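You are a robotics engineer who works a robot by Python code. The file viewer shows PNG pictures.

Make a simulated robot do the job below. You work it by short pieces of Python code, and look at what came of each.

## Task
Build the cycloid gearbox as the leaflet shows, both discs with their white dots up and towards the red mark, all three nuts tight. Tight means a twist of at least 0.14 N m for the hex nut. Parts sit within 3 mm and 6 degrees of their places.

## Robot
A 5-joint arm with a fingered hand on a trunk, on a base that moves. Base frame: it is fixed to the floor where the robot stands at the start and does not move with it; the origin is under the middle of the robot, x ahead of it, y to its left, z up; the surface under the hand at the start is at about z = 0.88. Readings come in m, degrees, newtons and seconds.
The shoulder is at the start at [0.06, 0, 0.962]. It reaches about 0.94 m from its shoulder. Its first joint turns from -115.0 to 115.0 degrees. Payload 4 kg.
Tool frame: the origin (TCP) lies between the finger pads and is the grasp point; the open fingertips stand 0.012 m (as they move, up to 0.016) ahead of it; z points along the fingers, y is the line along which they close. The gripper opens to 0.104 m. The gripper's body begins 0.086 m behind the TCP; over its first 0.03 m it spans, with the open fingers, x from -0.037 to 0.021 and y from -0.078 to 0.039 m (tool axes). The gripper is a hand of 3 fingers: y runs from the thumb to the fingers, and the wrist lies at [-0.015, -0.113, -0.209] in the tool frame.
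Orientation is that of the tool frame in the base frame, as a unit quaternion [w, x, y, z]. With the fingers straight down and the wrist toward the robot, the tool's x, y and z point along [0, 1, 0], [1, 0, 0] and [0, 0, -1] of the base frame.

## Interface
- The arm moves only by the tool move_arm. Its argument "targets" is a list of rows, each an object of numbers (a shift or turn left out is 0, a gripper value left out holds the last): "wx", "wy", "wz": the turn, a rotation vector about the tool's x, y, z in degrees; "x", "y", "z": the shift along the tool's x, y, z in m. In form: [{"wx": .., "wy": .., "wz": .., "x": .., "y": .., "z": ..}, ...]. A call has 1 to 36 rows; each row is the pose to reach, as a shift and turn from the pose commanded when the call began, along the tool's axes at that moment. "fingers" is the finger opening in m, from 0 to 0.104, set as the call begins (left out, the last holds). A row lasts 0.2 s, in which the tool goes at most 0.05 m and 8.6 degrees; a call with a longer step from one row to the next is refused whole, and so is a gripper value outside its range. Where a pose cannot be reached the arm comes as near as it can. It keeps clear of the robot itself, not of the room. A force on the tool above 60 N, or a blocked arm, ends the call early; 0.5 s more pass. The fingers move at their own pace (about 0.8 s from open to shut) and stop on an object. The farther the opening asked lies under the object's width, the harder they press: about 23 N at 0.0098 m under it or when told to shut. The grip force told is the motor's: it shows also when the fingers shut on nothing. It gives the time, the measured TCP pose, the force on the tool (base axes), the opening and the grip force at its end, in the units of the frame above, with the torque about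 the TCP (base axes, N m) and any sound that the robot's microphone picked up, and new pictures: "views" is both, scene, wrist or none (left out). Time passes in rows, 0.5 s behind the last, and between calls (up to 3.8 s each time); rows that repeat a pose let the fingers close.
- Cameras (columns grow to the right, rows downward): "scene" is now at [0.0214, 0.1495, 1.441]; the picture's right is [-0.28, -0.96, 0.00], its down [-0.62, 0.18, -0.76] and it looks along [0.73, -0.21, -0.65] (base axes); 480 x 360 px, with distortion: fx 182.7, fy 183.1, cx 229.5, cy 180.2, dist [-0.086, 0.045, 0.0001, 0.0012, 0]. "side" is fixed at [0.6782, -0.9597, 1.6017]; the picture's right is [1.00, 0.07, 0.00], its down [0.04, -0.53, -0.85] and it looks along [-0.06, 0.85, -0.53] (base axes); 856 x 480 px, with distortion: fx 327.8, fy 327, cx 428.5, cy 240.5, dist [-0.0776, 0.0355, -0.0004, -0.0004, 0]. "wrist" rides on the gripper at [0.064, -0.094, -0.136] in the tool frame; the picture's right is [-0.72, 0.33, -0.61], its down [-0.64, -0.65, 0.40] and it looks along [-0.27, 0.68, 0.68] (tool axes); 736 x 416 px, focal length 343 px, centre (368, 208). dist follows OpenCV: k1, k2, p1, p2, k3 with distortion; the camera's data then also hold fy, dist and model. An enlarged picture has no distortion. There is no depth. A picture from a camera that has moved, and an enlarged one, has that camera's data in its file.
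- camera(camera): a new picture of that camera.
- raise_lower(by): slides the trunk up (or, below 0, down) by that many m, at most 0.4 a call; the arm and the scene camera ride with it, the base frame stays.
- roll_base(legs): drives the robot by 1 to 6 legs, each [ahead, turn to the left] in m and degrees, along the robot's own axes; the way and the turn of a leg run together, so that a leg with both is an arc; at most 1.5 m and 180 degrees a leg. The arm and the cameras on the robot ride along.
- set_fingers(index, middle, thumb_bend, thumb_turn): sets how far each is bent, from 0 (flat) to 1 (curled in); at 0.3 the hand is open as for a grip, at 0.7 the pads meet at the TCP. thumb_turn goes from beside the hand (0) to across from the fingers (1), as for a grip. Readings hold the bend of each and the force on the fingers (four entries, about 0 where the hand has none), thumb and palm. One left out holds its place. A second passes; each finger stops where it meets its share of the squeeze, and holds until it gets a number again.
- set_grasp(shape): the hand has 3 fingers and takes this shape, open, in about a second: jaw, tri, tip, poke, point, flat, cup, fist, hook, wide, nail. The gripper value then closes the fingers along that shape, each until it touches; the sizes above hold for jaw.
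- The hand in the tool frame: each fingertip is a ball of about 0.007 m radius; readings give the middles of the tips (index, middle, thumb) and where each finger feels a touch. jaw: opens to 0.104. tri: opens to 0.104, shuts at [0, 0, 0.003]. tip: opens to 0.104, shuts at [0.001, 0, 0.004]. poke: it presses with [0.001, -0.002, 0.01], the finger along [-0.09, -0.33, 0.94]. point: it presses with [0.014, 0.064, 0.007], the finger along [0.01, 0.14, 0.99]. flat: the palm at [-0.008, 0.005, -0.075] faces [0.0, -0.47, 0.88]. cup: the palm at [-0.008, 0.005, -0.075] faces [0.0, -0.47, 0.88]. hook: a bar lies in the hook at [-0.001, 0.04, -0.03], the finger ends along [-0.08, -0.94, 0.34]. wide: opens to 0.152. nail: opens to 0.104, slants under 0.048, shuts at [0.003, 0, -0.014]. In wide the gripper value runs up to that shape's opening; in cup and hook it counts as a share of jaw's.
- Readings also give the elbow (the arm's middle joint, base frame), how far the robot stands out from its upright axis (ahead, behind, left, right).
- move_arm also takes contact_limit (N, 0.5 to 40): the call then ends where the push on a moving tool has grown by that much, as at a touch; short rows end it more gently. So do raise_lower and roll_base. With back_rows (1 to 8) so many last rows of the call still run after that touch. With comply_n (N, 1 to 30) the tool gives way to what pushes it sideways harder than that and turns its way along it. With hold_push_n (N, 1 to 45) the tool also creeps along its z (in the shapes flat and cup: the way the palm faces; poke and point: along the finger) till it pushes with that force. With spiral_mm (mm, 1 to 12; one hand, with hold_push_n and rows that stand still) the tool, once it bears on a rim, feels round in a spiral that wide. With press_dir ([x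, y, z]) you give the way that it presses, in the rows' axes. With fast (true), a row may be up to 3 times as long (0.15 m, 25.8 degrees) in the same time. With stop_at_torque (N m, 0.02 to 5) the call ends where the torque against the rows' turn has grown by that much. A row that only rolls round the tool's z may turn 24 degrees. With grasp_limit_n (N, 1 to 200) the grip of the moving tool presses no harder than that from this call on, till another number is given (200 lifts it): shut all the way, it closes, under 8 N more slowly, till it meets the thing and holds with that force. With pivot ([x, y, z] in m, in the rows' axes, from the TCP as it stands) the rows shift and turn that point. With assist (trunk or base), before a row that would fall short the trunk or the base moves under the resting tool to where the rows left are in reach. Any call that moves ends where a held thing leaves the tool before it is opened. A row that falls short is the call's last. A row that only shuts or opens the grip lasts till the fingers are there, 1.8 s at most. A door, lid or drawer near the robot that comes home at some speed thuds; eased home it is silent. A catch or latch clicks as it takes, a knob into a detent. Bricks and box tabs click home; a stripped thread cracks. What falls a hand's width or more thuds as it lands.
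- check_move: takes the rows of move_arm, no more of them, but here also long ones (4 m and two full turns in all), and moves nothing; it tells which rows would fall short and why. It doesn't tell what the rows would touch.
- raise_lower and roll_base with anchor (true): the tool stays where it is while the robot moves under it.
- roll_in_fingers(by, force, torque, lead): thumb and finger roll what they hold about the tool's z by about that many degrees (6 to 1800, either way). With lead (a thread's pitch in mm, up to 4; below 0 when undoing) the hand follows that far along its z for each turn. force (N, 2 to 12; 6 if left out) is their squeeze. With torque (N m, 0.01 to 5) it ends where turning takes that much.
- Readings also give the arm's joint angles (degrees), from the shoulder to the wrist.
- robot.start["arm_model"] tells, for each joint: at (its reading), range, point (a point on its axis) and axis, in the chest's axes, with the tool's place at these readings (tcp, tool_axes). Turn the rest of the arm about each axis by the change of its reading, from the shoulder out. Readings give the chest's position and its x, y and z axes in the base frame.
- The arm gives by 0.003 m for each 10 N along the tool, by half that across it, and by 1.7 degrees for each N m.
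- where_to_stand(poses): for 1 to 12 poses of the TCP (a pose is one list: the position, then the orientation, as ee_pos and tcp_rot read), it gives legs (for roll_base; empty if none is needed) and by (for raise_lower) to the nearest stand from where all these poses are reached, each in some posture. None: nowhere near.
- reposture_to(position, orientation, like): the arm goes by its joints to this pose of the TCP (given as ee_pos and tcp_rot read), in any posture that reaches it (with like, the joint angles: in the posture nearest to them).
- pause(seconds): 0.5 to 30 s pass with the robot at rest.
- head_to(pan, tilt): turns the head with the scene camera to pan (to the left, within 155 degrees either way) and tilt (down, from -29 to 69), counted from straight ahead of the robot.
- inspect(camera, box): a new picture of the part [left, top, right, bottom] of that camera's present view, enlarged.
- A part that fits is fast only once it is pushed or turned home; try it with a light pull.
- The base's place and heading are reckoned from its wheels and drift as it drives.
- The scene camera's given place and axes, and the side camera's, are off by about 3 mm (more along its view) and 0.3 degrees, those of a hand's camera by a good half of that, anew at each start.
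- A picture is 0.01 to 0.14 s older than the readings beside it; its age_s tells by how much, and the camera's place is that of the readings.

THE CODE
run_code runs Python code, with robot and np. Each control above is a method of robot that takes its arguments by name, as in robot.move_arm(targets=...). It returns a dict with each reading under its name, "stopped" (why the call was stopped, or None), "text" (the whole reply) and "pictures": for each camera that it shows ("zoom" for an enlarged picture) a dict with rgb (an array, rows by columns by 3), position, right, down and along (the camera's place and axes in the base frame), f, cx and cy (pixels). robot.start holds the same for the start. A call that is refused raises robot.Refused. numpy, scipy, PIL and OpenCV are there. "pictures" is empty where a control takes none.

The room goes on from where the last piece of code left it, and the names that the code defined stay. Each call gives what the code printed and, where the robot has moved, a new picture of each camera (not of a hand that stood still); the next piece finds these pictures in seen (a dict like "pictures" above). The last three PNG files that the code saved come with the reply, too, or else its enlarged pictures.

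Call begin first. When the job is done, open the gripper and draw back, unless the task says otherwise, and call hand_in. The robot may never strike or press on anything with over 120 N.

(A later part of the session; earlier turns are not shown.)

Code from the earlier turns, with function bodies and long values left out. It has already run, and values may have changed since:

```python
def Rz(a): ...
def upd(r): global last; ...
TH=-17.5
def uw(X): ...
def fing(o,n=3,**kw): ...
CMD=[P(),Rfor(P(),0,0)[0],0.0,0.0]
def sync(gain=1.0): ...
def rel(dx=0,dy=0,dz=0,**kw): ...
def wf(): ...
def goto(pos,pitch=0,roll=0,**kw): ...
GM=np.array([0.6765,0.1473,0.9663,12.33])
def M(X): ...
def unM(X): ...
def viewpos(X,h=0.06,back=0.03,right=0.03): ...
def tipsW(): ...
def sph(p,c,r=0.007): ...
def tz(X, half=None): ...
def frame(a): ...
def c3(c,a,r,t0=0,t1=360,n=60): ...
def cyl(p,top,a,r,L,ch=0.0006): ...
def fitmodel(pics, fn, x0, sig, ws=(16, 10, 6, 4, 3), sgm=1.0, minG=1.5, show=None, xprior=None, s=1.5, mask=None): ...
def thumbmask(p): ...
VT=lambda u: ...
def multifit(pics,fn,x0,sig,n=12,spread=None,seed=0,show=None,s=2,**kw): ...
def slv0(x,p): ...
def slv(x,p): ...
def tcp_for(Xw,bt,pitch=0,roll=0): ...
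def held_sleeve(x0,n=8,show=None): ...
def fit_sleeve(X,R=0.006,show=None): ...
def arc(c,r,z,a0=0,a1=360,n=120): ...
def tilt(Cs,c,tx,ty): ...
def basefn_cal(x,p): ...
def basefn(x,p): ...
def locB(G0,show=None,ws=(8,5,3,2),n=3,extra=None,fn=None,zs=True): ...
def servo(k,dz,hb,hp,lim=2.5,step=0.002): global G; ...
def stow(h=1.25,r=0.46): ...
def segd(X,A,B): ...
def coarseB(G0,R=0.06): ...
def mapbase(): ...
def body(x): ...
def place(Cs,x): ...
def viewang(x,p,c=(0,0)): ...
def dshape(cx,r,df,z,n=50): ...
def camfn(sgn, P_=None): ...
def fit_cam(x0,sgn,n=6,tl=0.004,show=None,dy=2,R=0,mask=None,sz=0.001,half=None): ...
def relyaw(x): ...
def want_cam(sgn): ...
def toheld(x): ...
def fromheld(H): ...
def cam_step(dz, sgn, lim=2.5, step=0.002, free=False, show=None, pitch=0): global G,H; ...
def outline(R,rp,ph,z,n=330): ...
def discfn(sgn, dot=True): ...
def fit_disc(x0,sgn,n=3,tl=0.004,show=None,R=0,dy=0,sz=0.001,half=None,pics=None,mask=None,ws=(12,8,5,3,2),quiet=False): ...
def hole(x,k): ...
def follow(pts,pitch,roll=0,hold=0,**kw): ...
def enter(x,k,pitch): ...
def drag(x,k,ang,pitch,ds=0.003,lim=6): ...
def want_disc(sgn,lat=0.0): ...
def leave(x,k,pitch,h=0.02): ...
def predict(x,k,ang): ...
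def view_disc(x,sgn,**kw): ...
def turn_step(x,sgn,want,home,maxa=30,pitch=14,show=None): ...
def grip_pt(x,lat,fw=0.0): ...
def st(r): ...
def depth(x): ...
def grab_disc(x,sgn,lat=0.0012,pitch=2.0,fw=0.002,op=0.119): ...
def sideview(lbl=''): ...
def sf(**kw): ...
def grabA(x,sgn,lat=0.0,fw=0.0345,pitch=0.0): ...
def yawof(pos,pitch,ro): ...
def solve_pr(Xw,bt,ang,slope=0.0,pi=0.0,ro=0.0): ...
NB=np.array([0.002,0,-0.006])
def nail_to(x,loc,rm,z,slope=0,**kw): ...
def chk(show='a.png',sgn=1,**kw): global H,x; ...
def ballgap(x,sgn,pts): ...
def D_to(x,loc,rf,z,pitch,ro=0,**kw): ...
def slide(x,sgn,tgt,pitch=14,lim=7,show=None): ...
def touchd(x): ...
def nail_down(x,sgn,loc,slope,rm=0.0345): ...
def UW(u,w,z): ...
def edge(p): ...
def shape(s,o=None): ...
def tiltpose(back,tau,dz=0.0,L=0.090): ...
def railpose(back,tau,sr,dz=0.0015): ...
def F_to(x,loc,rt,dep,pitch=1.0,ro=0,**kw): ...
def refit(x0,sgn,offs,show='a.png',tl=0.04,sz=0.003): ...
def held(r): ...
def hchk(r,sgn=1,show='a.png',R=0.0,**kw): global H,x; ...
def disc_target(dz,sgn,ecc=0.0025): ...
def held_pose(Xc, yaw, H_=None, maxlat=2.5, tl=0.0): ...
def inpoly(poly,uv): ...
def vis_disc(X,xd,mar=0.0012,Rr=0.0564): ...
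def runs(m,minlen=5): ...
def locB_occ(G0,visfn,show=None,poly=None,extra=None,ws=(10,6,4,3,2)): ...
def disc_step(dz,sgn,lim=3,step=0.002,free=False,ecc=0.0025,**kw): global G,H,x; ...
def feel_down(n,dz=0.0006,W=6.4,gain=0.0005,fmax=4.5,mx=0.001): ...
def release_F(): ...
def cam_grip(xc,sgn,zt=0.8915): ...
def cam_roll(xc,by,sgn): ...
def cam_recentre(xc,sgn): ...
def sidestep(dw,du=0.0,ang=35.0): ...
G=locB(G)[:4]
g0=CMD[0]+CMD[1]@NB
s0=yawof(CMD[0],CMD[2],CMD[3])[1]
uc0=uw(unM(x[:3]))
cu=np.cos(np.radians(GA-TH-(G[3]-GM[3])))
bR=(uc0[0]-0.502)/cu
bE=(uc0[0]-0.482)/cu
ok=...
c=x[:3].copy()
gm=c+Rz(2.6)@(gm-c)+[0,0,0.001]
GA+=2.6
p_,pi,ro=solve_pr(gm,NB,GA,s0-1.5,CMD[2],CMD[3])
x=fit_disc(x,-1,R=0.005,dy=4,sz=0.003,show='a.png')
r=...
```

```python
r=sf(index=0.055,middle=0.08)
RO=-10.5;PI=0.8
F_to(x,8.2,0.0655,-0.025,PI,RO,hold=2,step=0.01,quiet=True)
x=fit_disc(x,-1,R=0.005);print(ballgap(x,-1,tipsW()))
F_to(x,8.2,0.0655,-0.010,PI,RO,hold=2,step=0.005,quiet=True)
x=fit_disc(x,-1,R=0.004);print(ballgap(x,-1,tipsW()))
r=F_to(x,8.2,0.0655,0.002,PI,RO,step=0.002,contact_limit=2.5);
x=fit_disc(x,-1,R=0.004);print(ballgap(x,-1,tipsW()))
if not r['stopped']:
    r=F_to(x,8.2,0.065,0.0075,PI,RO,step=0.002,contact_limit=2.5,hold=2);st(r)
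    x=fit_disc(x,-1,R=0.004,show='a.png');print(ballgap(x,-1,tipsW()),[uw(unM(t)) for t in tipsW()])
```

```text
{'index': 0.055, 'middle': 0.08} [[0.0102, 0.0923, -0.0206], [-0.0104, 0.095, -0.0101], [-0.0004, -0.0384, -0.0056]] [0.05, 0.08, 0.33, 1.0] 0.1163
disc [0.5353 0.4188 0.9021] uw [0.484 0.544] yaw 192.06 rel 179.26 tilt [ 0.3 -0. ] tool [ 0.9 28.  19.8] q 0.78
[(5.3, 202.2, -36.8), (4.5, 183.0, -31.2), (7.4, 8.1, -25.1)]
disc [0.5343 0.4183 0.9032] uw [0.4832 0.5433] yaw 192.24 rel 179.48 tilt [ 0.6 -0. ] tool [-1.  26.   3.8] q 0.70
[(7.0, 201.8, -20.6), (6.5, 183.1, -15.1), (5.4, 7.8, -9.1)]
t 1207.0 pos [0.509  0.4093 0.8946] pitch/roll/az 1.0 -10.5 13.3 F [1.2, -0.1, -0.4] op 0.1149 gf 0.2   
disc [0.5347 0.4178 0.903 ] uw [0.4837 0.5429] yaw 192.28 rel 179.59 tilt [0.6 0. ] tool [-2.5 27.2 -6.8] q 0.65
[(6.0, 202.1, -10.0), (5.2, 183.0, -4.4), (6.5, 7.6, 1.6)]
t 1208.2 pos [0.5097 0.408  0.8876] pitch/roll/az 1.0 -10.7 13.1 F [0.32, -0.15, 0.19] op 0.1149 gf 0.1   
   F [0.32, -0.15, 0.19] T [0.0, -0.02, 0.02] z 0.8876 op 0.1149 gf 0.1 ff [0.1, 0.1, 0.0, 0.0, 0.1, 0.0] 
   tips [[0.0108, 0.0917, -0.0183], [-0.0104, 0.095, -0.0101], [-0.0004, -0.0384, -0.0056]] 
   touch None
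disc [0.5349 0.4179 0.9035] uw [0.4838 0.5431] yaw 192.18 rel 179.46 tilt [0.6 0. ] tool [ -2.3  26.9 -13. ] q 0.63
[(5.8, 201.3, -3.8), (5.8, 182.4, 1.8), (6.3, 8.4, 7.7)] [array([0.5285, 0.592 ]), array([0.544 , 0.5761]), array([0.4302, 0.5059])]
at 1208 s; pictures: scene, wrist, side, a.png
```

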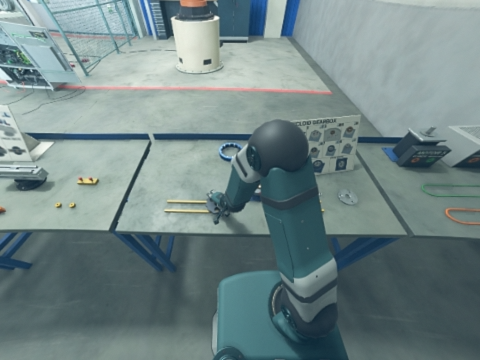

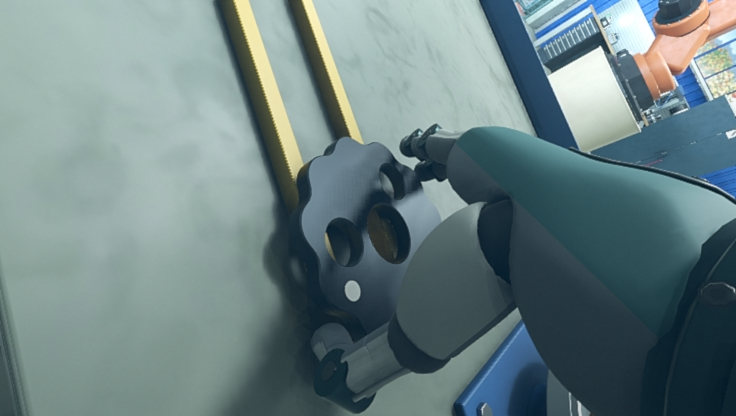

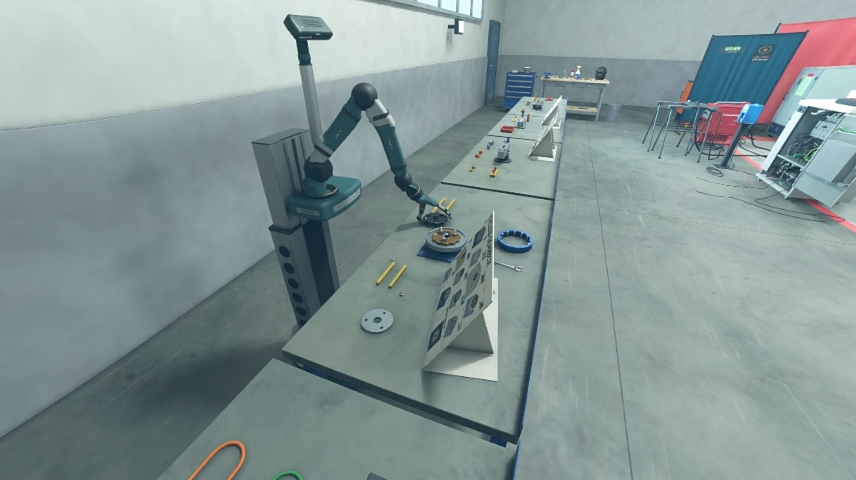

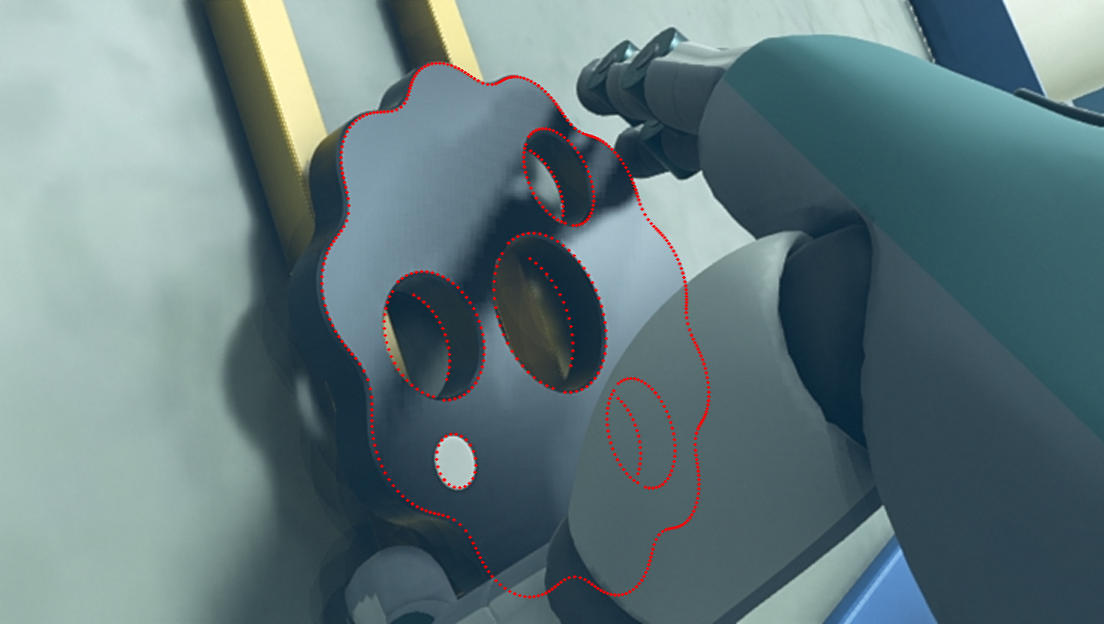

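```python
r=sf(index=0.15,middle=0.165);st(r)
x=refit(x,-1,[(0,b,0) for b in (-0.002,-0.005,-0.007)]);print(ballgap(x,-1,tipsW()),touchd(x))
r=sf(index=0.4,middle=0.4);r=upd(robot.pause(seconds=1));st(r)
x=refit(x,-1,[(a,b,c) for a in (0,) for b in (-0.006,-0.009,-0.012) for c in (0,0.003)])
print(ballgap(x,-1,tipsW()),touchd(x));H=toheld(x)
```

```text
{'index': 0.15, 'middle': 0.165} [[0.0092, 0.0788, -0.0076], [-0.0105, 0.0798, 0.0004], [-0.0001, -0.0418, -0.0068]] [0.17, 0.18, 0.17, 1.0] 0.1047
   F [1.8, 0.72, 1.76] T [0.07, -0.19, 0.03] z 0.8875 op 0.1047 gf 4.7 ff [4.2, 1.9, 0.0, 0.1, 3.1, 0.0] 
   tips [[0.0092, 0.0788, -0.0076], [-0.0105, 0.0798, 0.0004], [-0.0001, -0.0418, -0.0068]] 
   touch [[0.0071, 0.0705, -0.0117], [-0.0089, 0.0739, -0.0112], [-0.0004, -0.0359, -0.0063]]
disc [0.5268 0.4145 0.902 ] uw [0.4769 0.5377] yaw 191.12 rel 178.61 tilt [0.6 0.7] tool [ -2.4  18.1 -11.5] q 0.54
[(1.4, 200.7, 4.5), (0.0, 181.7, 10.0), (1.2, 8.8, 5.8)] [[-49.8, -18.8, -0.3], [-56.0, -3.7, 1.3], [53.3, 8.4, -6.2]]
{'index': 0.4, 'middle': 0.4} [[0.0076, 0.0764, -0.0049], [-0.0094, 0.0782, 0.0013], [0.0, -0.043, -0.0058]] [0.17, 0.19, 0.2, 1.0] 0.1042
   F [0.69, 1.55, 4.2] T [0.14, -0.3, -0.01] z 0.888 op 0.1043 gf 8.8 ff [7.9, 2.7, 0.0, 0.1, 7.2, 0.0] 
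   tips [[0.0084, 0.0756, -0.0057], [-0.0094, 0.0782, 0.0013], [-0.0013, -0.0432, -0.0059]] 
   touch [[0.0059, 0.0663, -0.0104], [-0.0096, 0.0713, -0.0089], [-0.0015, -0.038, -0.006]]
disc [0.5254 0.4126 0.9013] uw [0.4759 0.5356] yaw 190.46 rel 178.13 tilt [0.5 0.7] tool [ -3.5  16.1 -10.7] q 0.56
[(0.8, 201.7, 5.6), (-0.4, 184.3, 10.3), (0.4, 9.5, 5.9)] [[-47.5, -18.8, -0.8], [-55.4, -4.5, -0.3], [53.3, 9.0, -5.7]]
at 1211 s; pictures: scene, wrist, side, a.png
```

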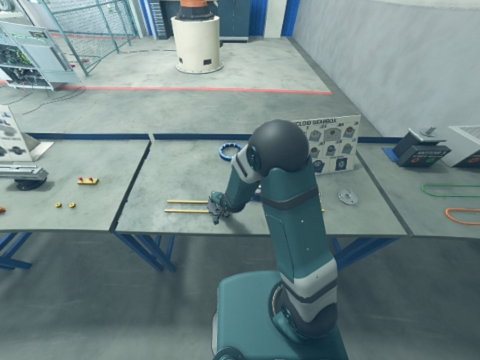

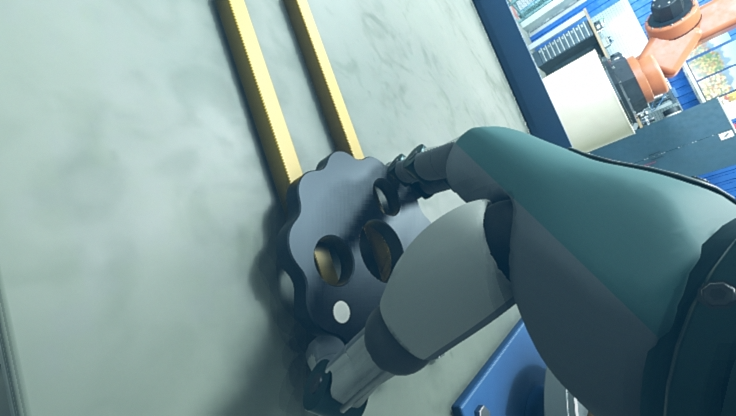

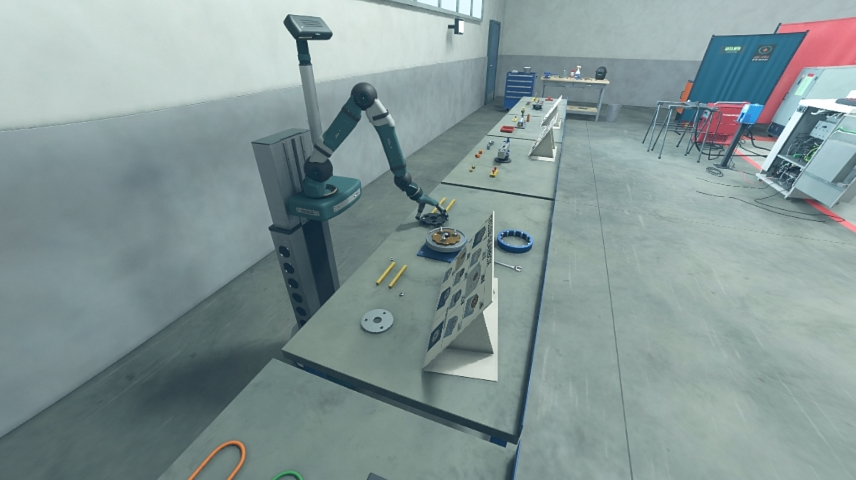

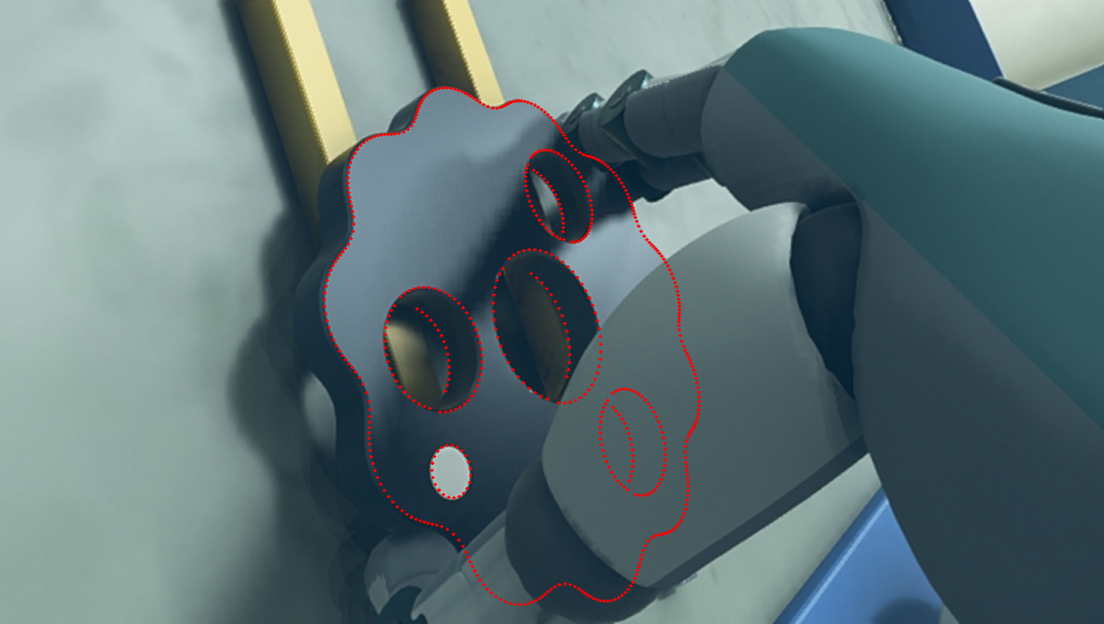

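```python
for k in range(3):
    r=sf(index=0.45,middle=0.45);r=upd(robot.pause(seconds=1));st(r)
    if r['grasp_force']>15: break
x=refit(x,-1,[(a,b,c) for a in (0,) for b in (0,-0.003,-0.006) for c in (0,0.003)])
print(ballgap(x,-1,tipsW()),touchd(x));H=toheld(x)
```

```text
{'index': 0.45, 'middle': 0.45} [[0.0074, 0.0739, -0.0055], [-0.0115, 0.0753, 0.0013], [-0.0012, -0.0434, -0.0058]] [0.19, 0.21, 0.2, 1.0] 0.1038
   F [1.95, 1.61, 4.07] T [0.12, -0.32, 0.03] z 0.8903 op 0.1037 gf 11.1 ff [7.4, 5.3, 0.1, 0.0, 9.0, 0.1] 
   tips [[0.0074, 0.0739, -0.0055], [-0.0115, 0.0753, 0.0013], [-0.0012, -0.0434, -0.0058]] 
   touch [[0.0056, 0.066, -0.0117], [-0.0097, 0.0701, -0.008], [-0.002, -0.0387, -0.0059]]
{'index': 0.45, 'middle': 0.45} [[0.0078, 0.0724, -0.0038], [-0.0121, 0.0728, 0.002], [-0.0007, -0.0445, -0.0061]] [0.2, 0.22, 0.38, 0.99] 0.1032
   F [2.6, 1.88, 4.23] T [0.13, -0.22, 0.0] z 0.8903 op 0.1032 gf 12.4 ff [7.4, 7.0, 0.0, 0.0, 10.3, 0.0] 
   tips [[0.0078, 0.0724, -0.0038], [-0.0121, 0.0728, 0.002], [-0.0007, -0.0445, -0.0061]] 
   touch [[0.006, 0.0649, -0.0112], [-0.0108, 0.068, -0.0055], [-0.0009, -0.0402, -0.0067]]
{'index': 0.45, 'middle': 0.45} [[0.0078, 0.0724, -0.0038], [-0.0125, 0.0712, 0.0015], [-0.0018, -0.046, -0.0058]] [0.2, 0.22, 0.38, 0.99] 0.1034
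   F [1.93, 1.68, 4.83] T [0.16, -0.21, 0.03] z 0.8905 op 0.1035 gf 14.1 ff [8.9, 7.0, 0.1, 0.1, 11.4, 0.1] 
   tips [[0.0078, 0.0724, -0.0038], [-0.0125, 0.0712, 0.0015], [-0.0018, -0.046, -0.0058]] 
   touch [[0.0074, 0.0638, -0.0111], [-0.0113, 0.0676, -0.0034], [-0.0012, -0.0402, -0.0057]]
disc [0.5226 0.4109 0.901 ] uw [0.4736 0.5332] yaw 190.01 rel 177.83 tilt [0.6 0.6] tool [ -4.1  12.9 -10.4] q 0.56
[(1.0, 201.9, 7.3), (-3.2, 182.0, 10.0), (-0.2, 9.8, 5.5)] [[-47.6, -21.4, -0.1], [-55.3, -3.1, -5.4], [52.4, 8.3, -5.6]]
at 1217 s; pictures: scene, wrist, side, a.png
```

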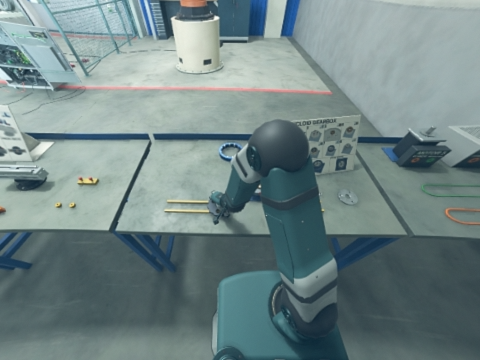

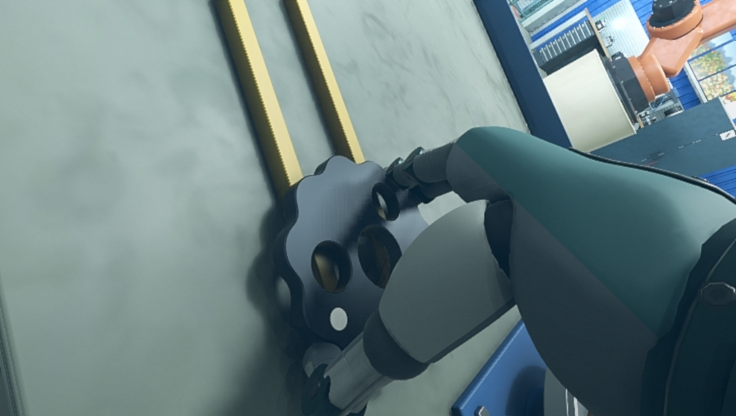

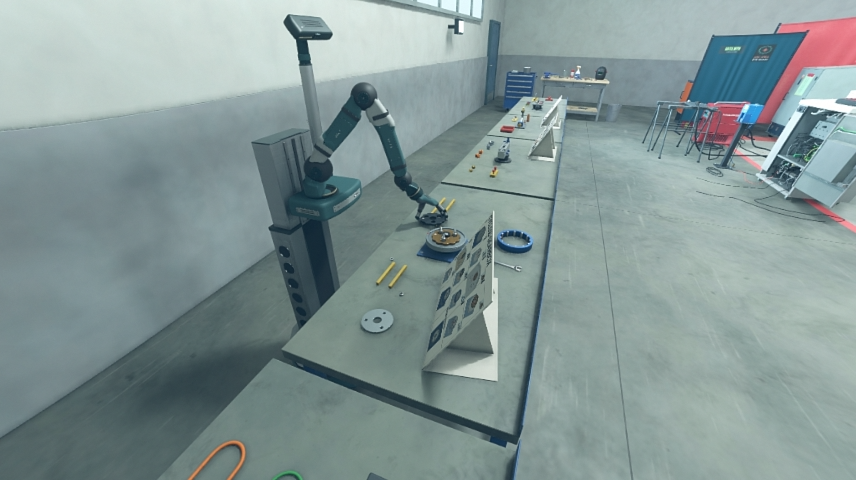

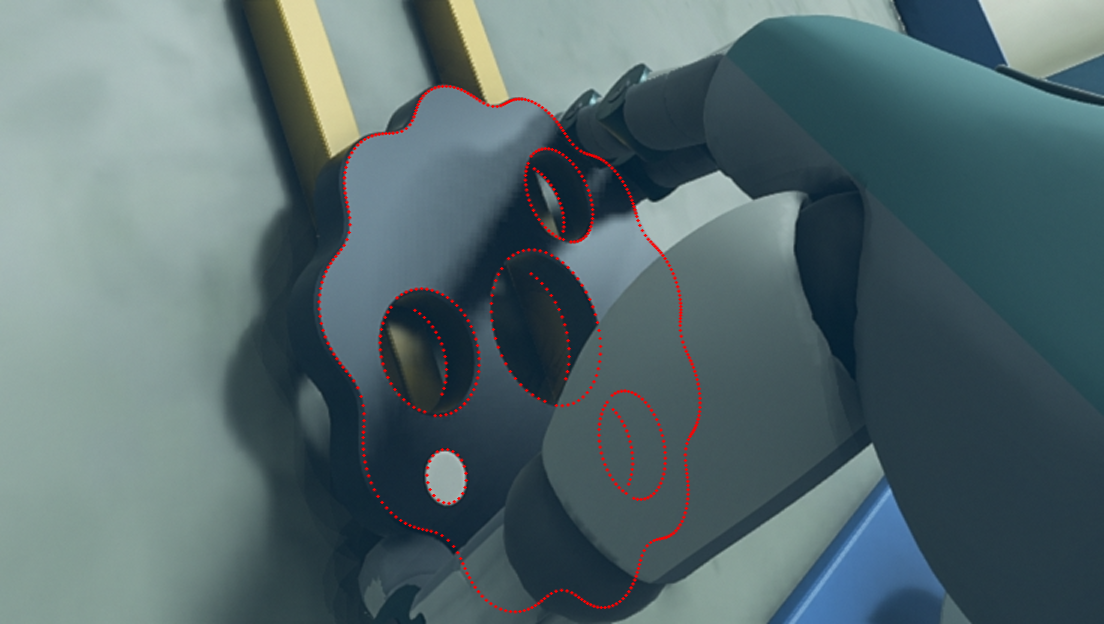

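```python
for k in range(6):
    r=sf(index=0.45,middle=0.45);print(r['grasp_force'],r['finger forces'],r['mean force'])
    if r['grasp_force']>17.5: break
st(r)
x=refit(x,-1,[(a,b,c) for a in (0,) for b in (0,-0.003) for c in (0,0.002)])
print(ballgap(x,-1,tipsW()),touchd(x));H=toheld(x)
for k in range(6):
    r=rel(0,0,0.002,step=0.001,hold=3,quiet=True,gain=0)
    if not hchk(r,-1): break
```

```text
{'index': 0.45, 'middle': 0.45} [[0.0078, 0.0724, -0.0038], [-0.0123, 0.0711, 0.0021], [-0.0018, -0.046, -0.0058]] [0.21, 0.23, 0.38, 0.99] 0.1033
16.4 [10.0, 8.9, 0.0, 0.1, 13.6, 0.0] [2.15, 2.15, 4.31]
{'index': 0.45, 'middle': 0.45} [[0.0072, 0.0707, -0.0036], [-0.013, 0.0714, 0.002], [0.0, -0.0467, -0.0054]] [0.21, 0.23, 0.38, 0.99] 0.1032
18.0 [11.3, 10.0, 0.0, 0.0, 15.2, 0.0] [3.16, 1.62, 5.08]
   F [3.16, 1.62, 5.08] T [0.14, -0.16, -0.03] z 0.8907 op 0.1032 gf 18.0 ff [11.3, 10.0, 0.0, 0.0, 15.2, 0.0] 
   tips [[0.0072, 0.0707, -0.0036], [-0.013, 0.0714, 0.002], [0.0, -0.0467, -0.0054]] 
   touch [[0.0071, 0.0625, -0.0108], [-0.0106, 0.0671, -0.0014], [-0.001, -0.0416, -0.0064]]
disc [0.5215 0.4105 0.9013] uw [0.4726 0.5326] yaw 189.84 rel 177.66 tilt [0.6 0.8] tool [ -4.   11.7 -10.7] q 0.54
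[(0.2, 201.5, 7.6), (-1.7, 181.7, 10.5), (-0.1, 8.4, 6.6)] [[-47.6, -21.1, -0.5], [-56.0, -3.7, -7.5], [52.6, 8.4, -5.4]]
disc [0.5217 0.4106 0.9025] uw [0.4728 0.5327] yaw -170.17 rel 177.65 tilt [0.6 0.5] tool [-4.  11.9 -9.9] q 0.55
    [7.6, 10.7, 4.7] [-0.9, -7.5, -6.4] [1.87, 1.46, 3.01] [11.1, 9.6, 0.0, 0.0, 15.9, 0.0] lag [-0.7  0.6 -0.7] pr [  1.4 -10.6  13.3]
disc [0.521  0.4105 0.9039] uw [0.4722 0.5325] yaw -170.25 rel 177.57 tilt [0.8 0.4] tool [-3.8 11.3 -9.3] q 0.55
    [6.5, 10.0, 5.2] [-0.3, -7.7, -4.9] [1.03, 0.79, -0.89] [10.3, 9.1, 0.0, 0.0, 16.6, 0.1] lag [-0.1  0.5 -2.8] pr [  1.3 -10.6  13.2]
disc [0.5205 0.4104 0.9054] uw [0.4717 0.5322] yaw -170.24 rel 177.56 tilt [0.5 0.8] tool [-3.6 10.7 -8.8] q 0.51
    [7.5, 8.4, 4.7] [-0.0, -7.1, -4.6] [0.15, 0.48, -4.34] [9.3, 8.9, 0.0, 0.1, 18.3, 0.0] lag [-1.6  0.8 -3.1] pr [  0.9 -10.5  13.3]
disc [0.5203 0.4106 0.9073] uw [0.4715 0.5324] yaw -170.29 rel 177.49 tilt [-1.4  0.5] tool [-3.3 10.6 -8.8] q 0.52
    [5.7, 8.4, 5.0] [-0.5, -8.9, -5.1] [-0.14, -0.14, -5.39] [9.0, 8.9, 0.1, 0.1, 18.0, 0.0] lag [-0.8  1.  -3.1] pr [  0.7 -10.5  13.3]
disc [0.5203 0.4107 0.9093] uw [0.4714 0.5325] yaw -170.35 rel 177.41 tilt [-3.2  0. ] tool [-3.2 10.6 -8.8] q 0.51
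    [5.2, 8.5, 5.0] [-0.8, -9.1, -5.1] [-0.23, -0.02, -5.63] [8.7, 8.9, 0.0, 0.0, 17.8, 0.1] lag [-1.1 -1.  -3.3] pr [  0.8 -10.8  13.1]
disc [0.52   0.4108 0.9114] uw [0.4711 0.5325] yaw -170.34 rel 177.40 tilt [-3.7 -0.1] tool [-3.  10.4 -9. ] q 0.52
    [5.1, 8.6, 5.3] [-1.1, -8.7, -5.6] [-0.06, 0.1, -5.82] [8.7, 8.8, 0.1, 0.1, 17.8, 0.0] lag [ 0.4 -0.9 -4.5] pr [  0.8 -10.8  13. ]
at 1226 s; pictures: scene, wrist, side, a.png
```

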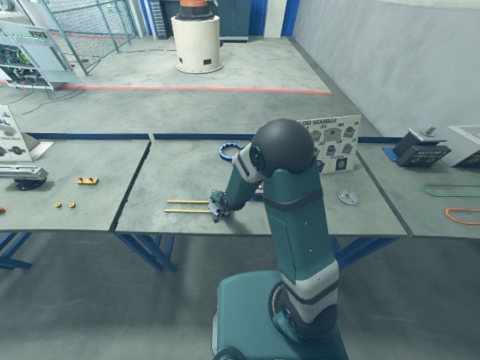

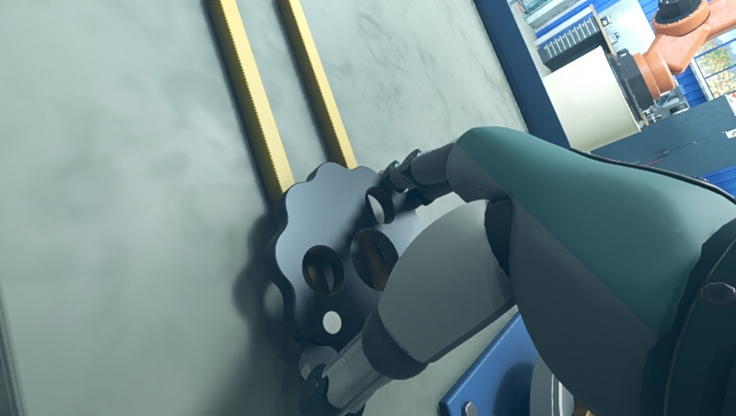

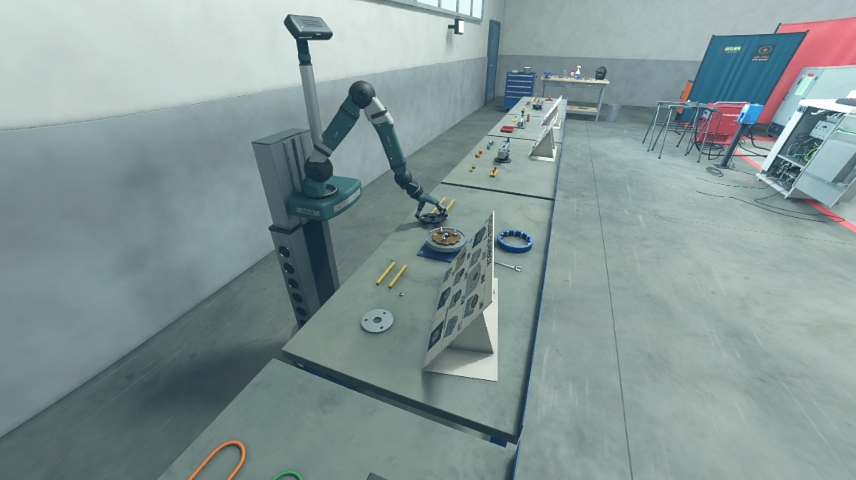

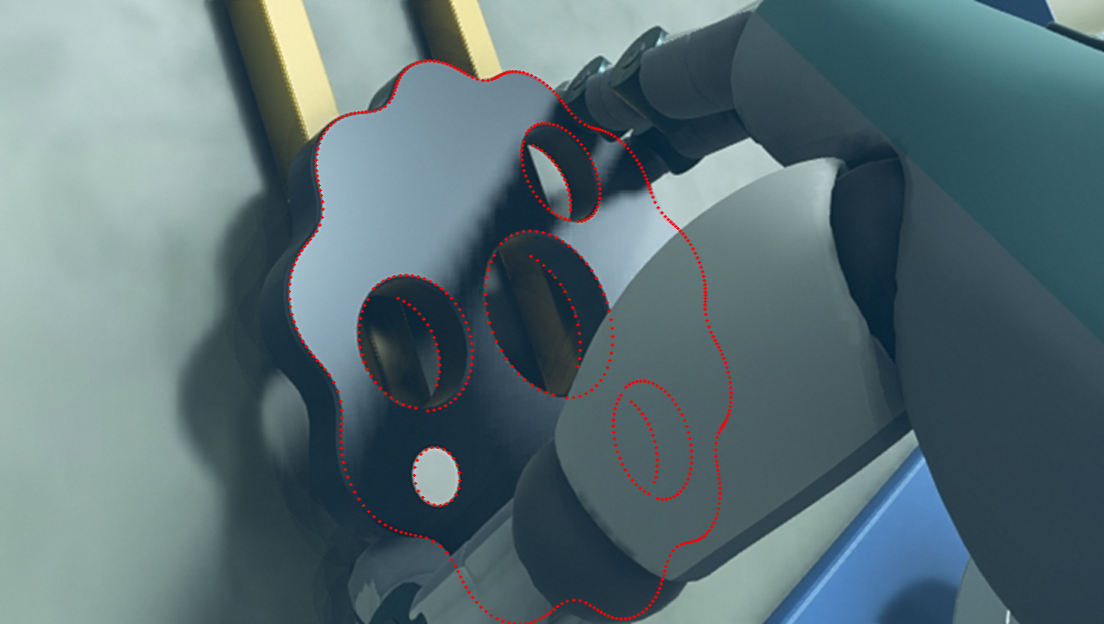

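```python
r=rel(0,0,0.003,step=0.001,hold=3,quiet=True,gain=0);ok=hchk(r,-1)
e=UW(0.47,0.58,0)-UW(0.47,0.53,0)
if ok: r=goto(CMD[0]+e,CMD[2],CMD[3],step=0.007,astep=1,hold=3,gain=0,quiet=True);ok=hchk(r,-1)
if ok: r=goto(CMD[0]-e*0.6,CMD[2],CMD[3],step=0.01,astep=1.5,hold=3,gain=0,quiet=True);ok=hchk(r,-1)
if ok: r=upd(robot.pause(seconds=3));ok=hchk(r,-1)
```

```text
disc [0.5201 0.4107 0.9144] uw [0.4712 0.5325] yaw -170.43 rel 177.33 tilt [-3.9 -0.2] tool [-3.1 10.4 -8.9] q 0.51
    [5.0, 8.6, 5.1] [-1.3, -9.1, -5.4] [-0.94, -0.19, -5.53] [8.7, 8.8, 0.0, 0.0, 17.7, 0.0] lag [-0.   0.1 -3.5] pr [  0.8 -10.7  13.2]
disc [0.5321 0.4602 0.9145] uw [0.4707 0.5834] yaw -165.07 rel 177.35 tilt [-4.4 -0.7] tool [-3.  10.4 -9. ] q 0.52
    [5.0, 8.7, 5.3] [-1.0, -8.9, -6.4] [-0.3, -0.06, -5.54] [8.5, 8.9, 0.0, 0.0, 17.7, 0.0] lag [ 0.7 -0.3 -2.6] pr [  0.7 -11.   18.4]
disc [0.5248 0.4305 0.9144] uw [0.471  0.5529] yaw -168.22 rel 177.31 tilt [-4.7 -0.6] tool [-3.1 10.4 -8.9] q 0.53
    [4.8, 8.7, 5.2] [-0.8, -8.1, -4.5] [0.18, -0.22, -5.53] [8.5, 8.8, 0.0, 0.0, 17.5, 0.1] lag [-1.1 -1.3 -1.7] pr [  0.7 -10.9  15.2]
disc [0.5249 0.4306 0.9143] uw [0.471  0.5529] yaw -168.24 rel 177.31 tilt [-4.7 -0.6] tool [-3.1 10.4 -8.8] q 0.53
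    [4.7, 8.6, 5.2] [-0.6, -8.5, -5.4] [-0.02, -0.11, -5.88] [8.4, 8.8, 0.0, 0.0, 17.6, 0.1] lag [-1.1 -1.2 -1.7] pr [  0.7 -10.9  15.2]
at 1233 s; pictures: scene, wrist, side, a.png
```

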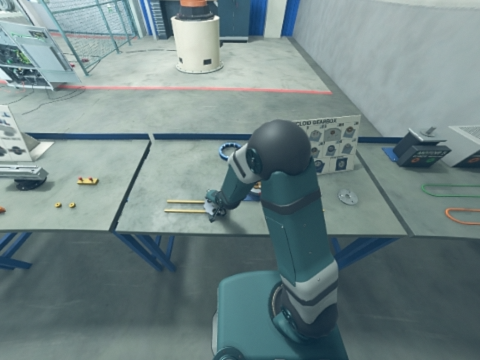

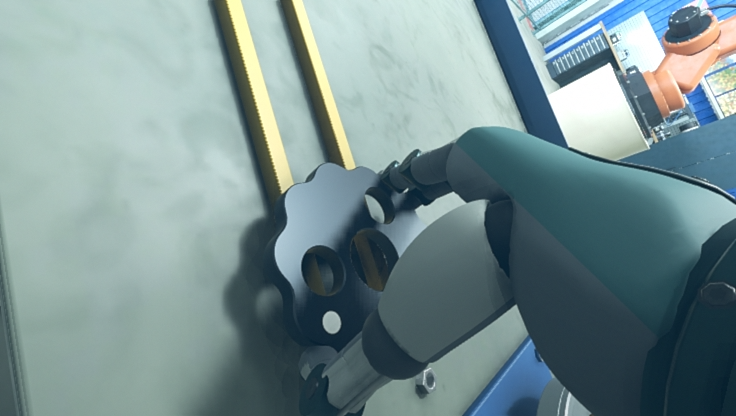

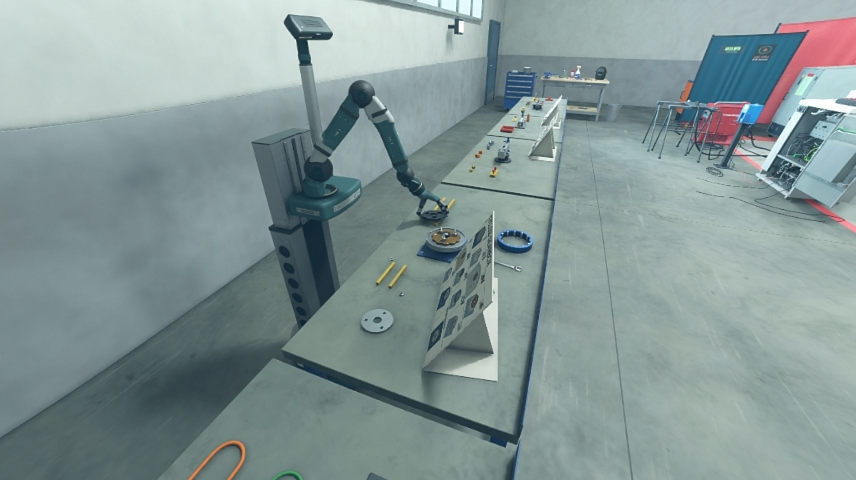

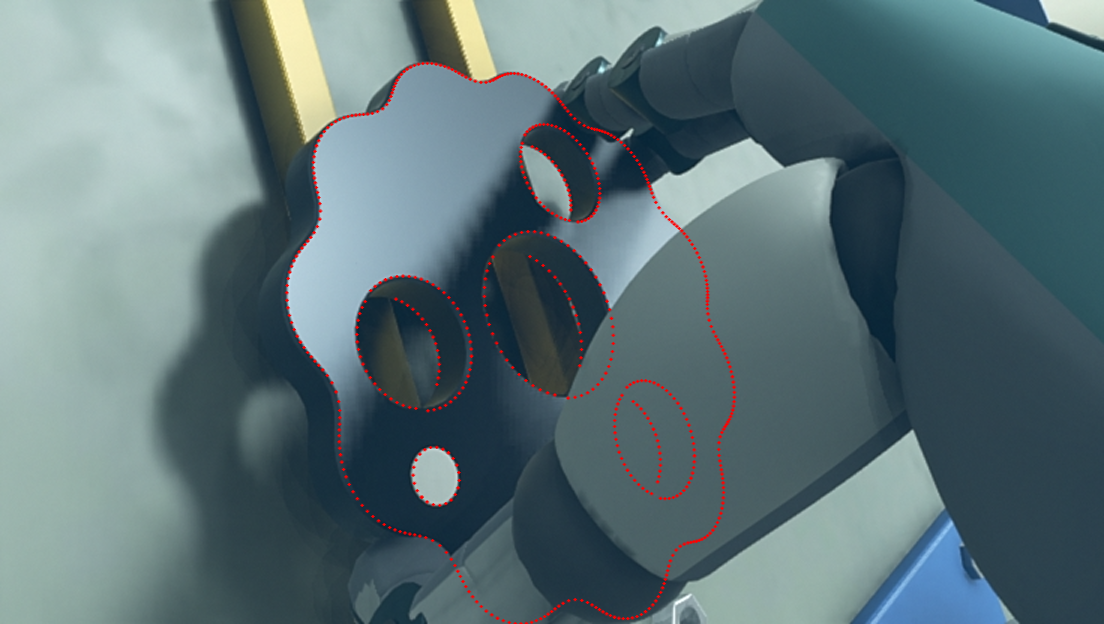

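```python
p_,pi,ro,info=held_pose(disc_target(0.022,-1),G[3]+150,maxlat=4.5);print(p_,pi,ro,info)
r=goto([CMD[0][0],CMD[0][1],p_[2]],CMD[2],CMD[3],step=0.006,hold=2,gain=0,quiet=True);ok=hchk(r,-1)
if ok: r=goto(p_,pi,ro,step=0.008,astep=1.1,hold=4,gain=0);ok=hchk(r,-1)
if ok:
    r=disc_step(0.008,-1,free=True,step=0.004,maxlat=4.5,ecc=0.001)
    r=disc_step(-0.009,-1,maxlat=4.5,ecc=0.001)
```

```text
[0.59   0.2012 0.99  ] 1.5039106408639094 -10.145198026084406 (np.float64(-4.5), np.float64(0.0), np.float64(-0.75))
disc [0.5252 0.4306 0.9987] uw [0.4713 0.5529] yaw -168.14 rel 177.42 tilt [-5.  -0.8] tool [-3.1 10.7 -8.3] q 0.55
    [4.2, 8.3, 4.5] [-0.6, -8.6, -5.0] [-0.25, -0.13, -5.79] [8.4, 8.9, 0.0, 0.0, 17.5, 0.1] lag [-1.8 -1.  -3.3] pr [  0.7 -10.9  15.3]
t 1243.8 pos [0.5897 0.201  0.9888] pitch/roll/az 1.6 -10.2 -11.2 F [-0.29, -0.37, -5.89] op 0.1013 gf 16.5   
disc [0.6007 0.1983 0.9981] uw [0.6015 0.3463] yaw 164.93 rel 176.91 tilt [-6.2  1.1] tool [-3.2 11.  -7.6] q 0.57
    [4.7, 7.7, 4.0] [0.1, -8.0, -4.8] [-0.29, -0.37, -5.89] [8.0, 8.9, 0.0, 0.1, 17.2, 0.0] lag [-0.3 -0.2 -1.2] pr [  1.6 -10.2 -11.2]
disc [0.5996 0.1973 0.9856] uw [0.6007 0.3451] yaw 162.66 rel 174.76 tilt [-4.   0.8] tool [-3.  10.8 -7.9] q 0.51
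    [5.0, 7.9, 4.2] [-0.4, -7.7, -3.4] [0.22, -0.08, -5.94] [7.9, 8.9, 0.0, 0.0, 17.2, 0.1] lag [-1.1  1.1 -1.9] pr [  1.5  -7.4 -11.3]
base [ 0.5999  0.1974  0.9681 15.6839] tilt [ 0.09 -0.08] q 0.54 studs seen 1
  >>> off xy [-0.56 -1.08] dz 7.9 dyaw -3.02 (np.float64(-4.5), np.float64(0.0), np.float64(-3.16)) 
disc [0.6003 0.1983 0.9686] uw [0.601  0.3449] yaw 163.21 rel 175.19 tilt [-4.8  1. ] tool [-3.1 10.9 -7.8] q 0.51
    [4.7, 7.8, 4.2] [-0.3, -8.4, -4.1] [0.05, -0.35, -5.67] [8.0, 8.9, 0.1, 0.0, 17.2, 0.1] lag [ 0.4  0.1 -1.3] pr [  1.6  -8.1 -11.3]
base [ 0.5992  0.1969  0.9678 15.4828] tilt [ 0.26 -0.28] q 0.41 studs seen 2
  >>> off xy [0.82 0.44] dz -8.7 dyaw -2.27 (np.float64(-4.5), np.float64(-0.0), np.float64(-2.38))
at 1249 s; pictures: scene, wrist, side, a.png, b.png
```

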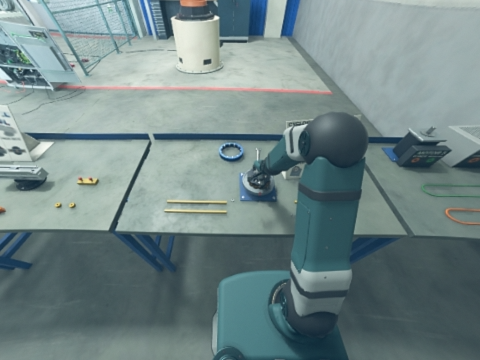

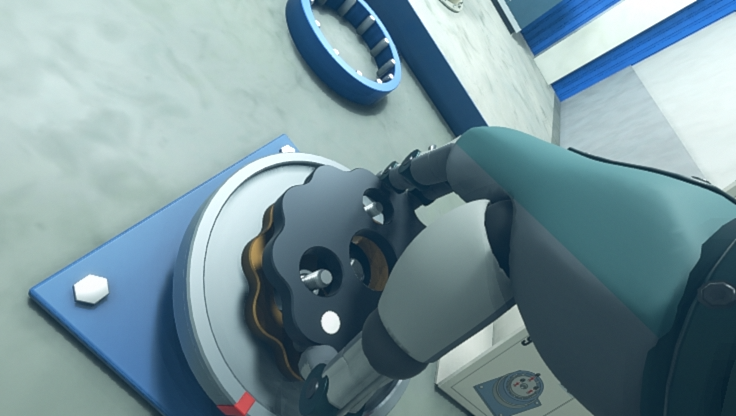

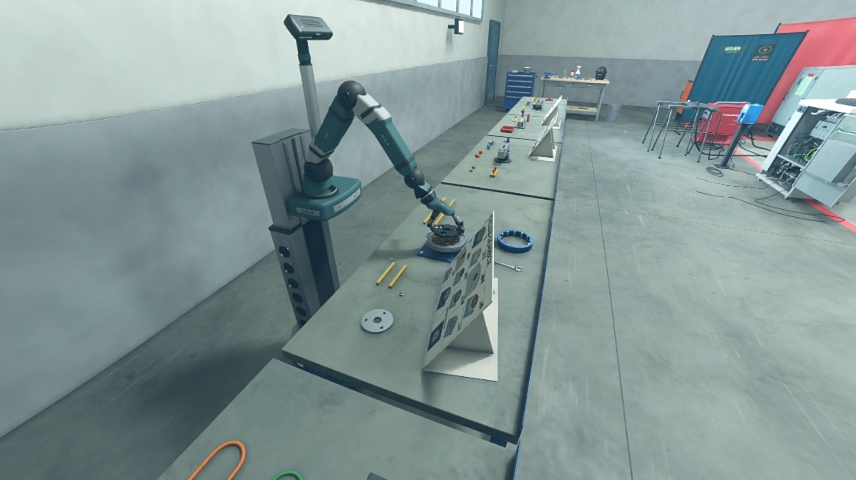

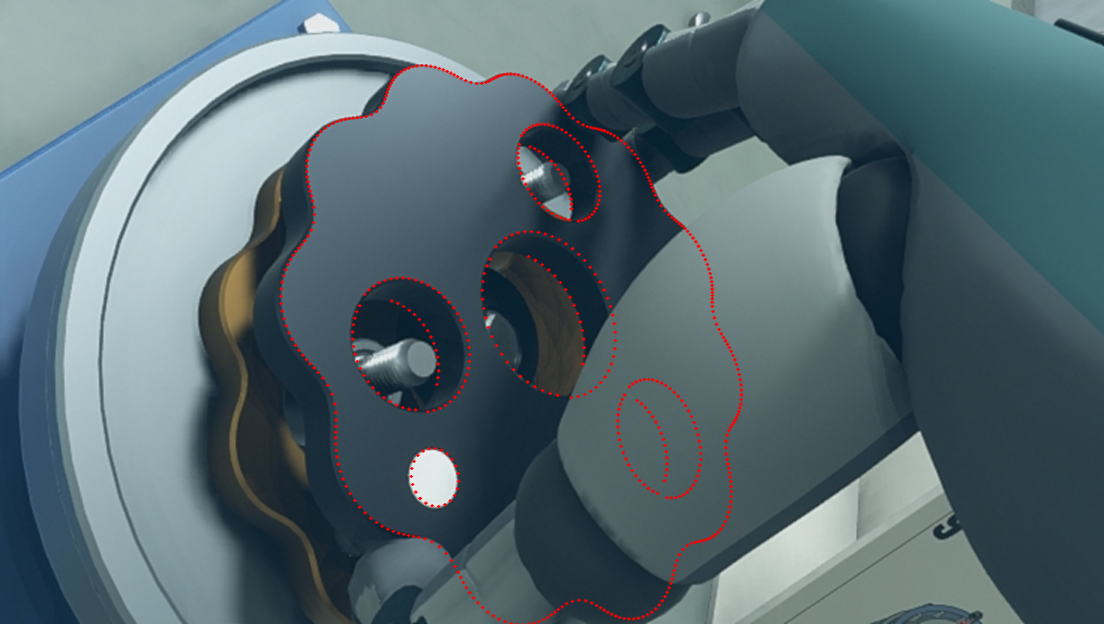

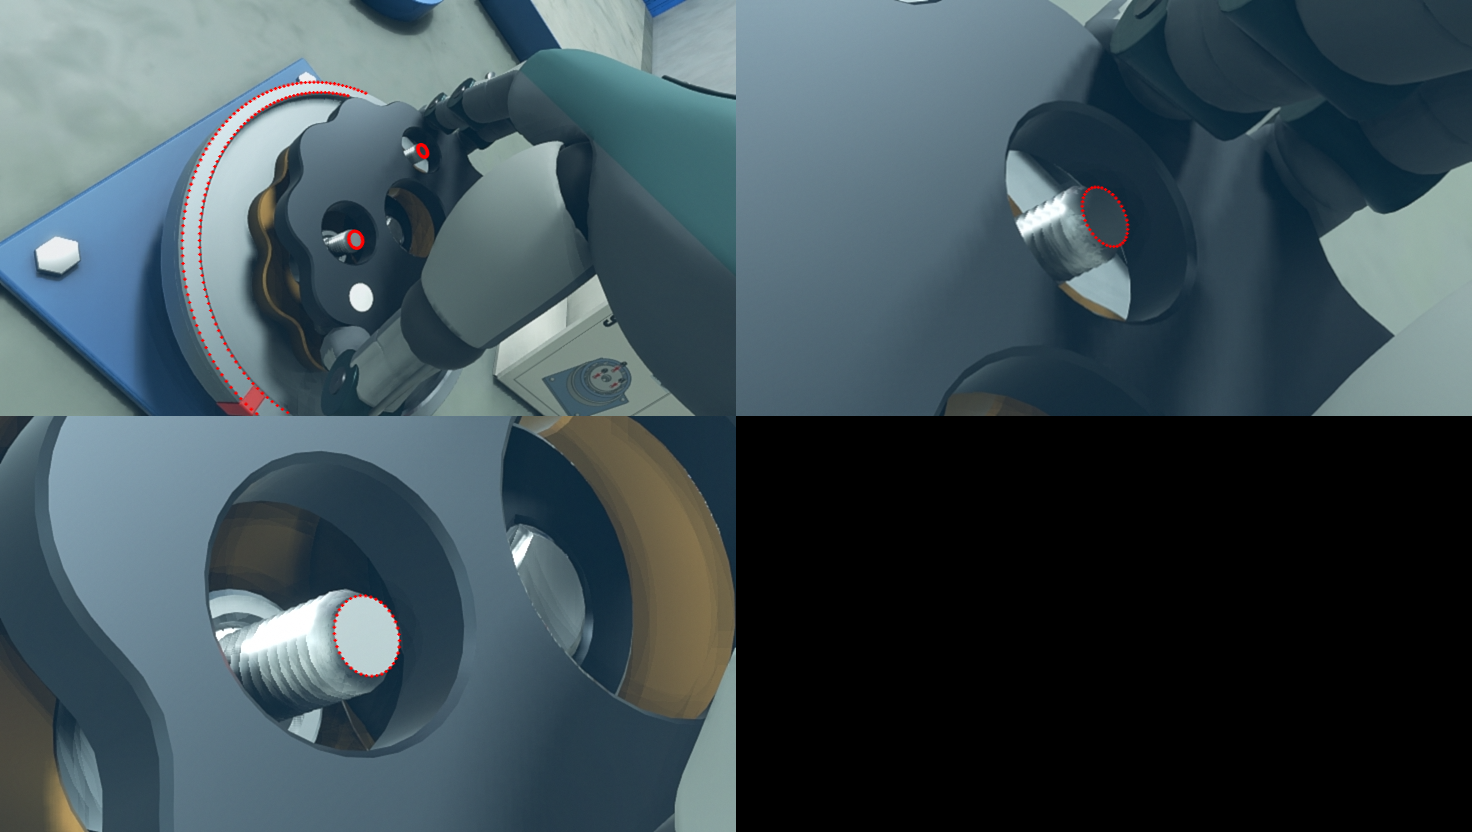

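```python
r=disc_step(-0.0125,-1,maxlat=6.3,ecc=0.0032,step=0.001)
if r is not None: r=disc_step(-0.0205,-1,maxlat=6.3,ecc=0.0032,step=0.0008,lim=2.5);st(r)
```

```text
disc [0.6001 0.1999 0.9646] uw [0.6011 0.347 ] yaw 165.17 rel 176.99 tilt [-6.3  1.1] tool [-3.1 11.1 -7.6] q 0.52
    [4.6, 7.7, 3.8] [0.4, -8.4, -4.7] [0.22, -0.22, -5.71] [7.9, 8.9, 0.0, 0.0, 17.2, 0.1] lag [ 0.3  0.2 -1.7] pr [  1.4 -10.  -11. ]
base [ 0.6002  0.1968  0.9677 15.7525] tilt [ 0.17 -0.07] q 0.44 studs seen 2
  >>> off xy [-0.91  0.01] dz -12.6 dyaw -0.58 (np.float64(-6.3), np.float64(-0.0), np.float64(-0.26)) 
disc [0.601  0.1999 0.9568] uw [0.6009 0.3472] yaw 164.95 rel 176.74 tilt [-6.1  1.2] tool [-3.1 11.1 -7.6] q 0.49
    [4.7, 7.7, 3.8] [-0.7, -8.0, -4.6] [-0.69, -0.18, -5.56] [7.8, 8.8, 0.0, 0.0, 17.4, 0.0] lag [ 0.4 -0.1 -1.6] pr [  1.4  -9.9 -11.1]
base [ 0.5995  0.1967  0.9678 15.6401] tilt [ 0.21 -0.14] q 0.42 studs seen 2
  >>> off xy [0.76 0.13] dz -20.6 dyaw -0.69 (np.float64(-6.3), np.float64(-0.0), np.float64(-0.7)) 
   F [-0.69, -0.18, -5.56] T [0.0, 0.06, 0.03] z 0.9471 op 0.1012 gf 17.2 ff [7.8, 8.8, 0.0, 0.0, 17.4, 0.0] 
   tips [[0.0082, 0.0682, -0.0012], [-0.0133, 0.0701, 0.0019], [-0.0002, -0.0484, -0.0055]] 
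   touch [[0.0072, 0.062, -0.0054], [-0.0114, 0.0646, 0.002], [-0.0004, -0.044, -0.0046]]
at 1254 s; pictures: scene, wrist, side, a.png, b.png
```

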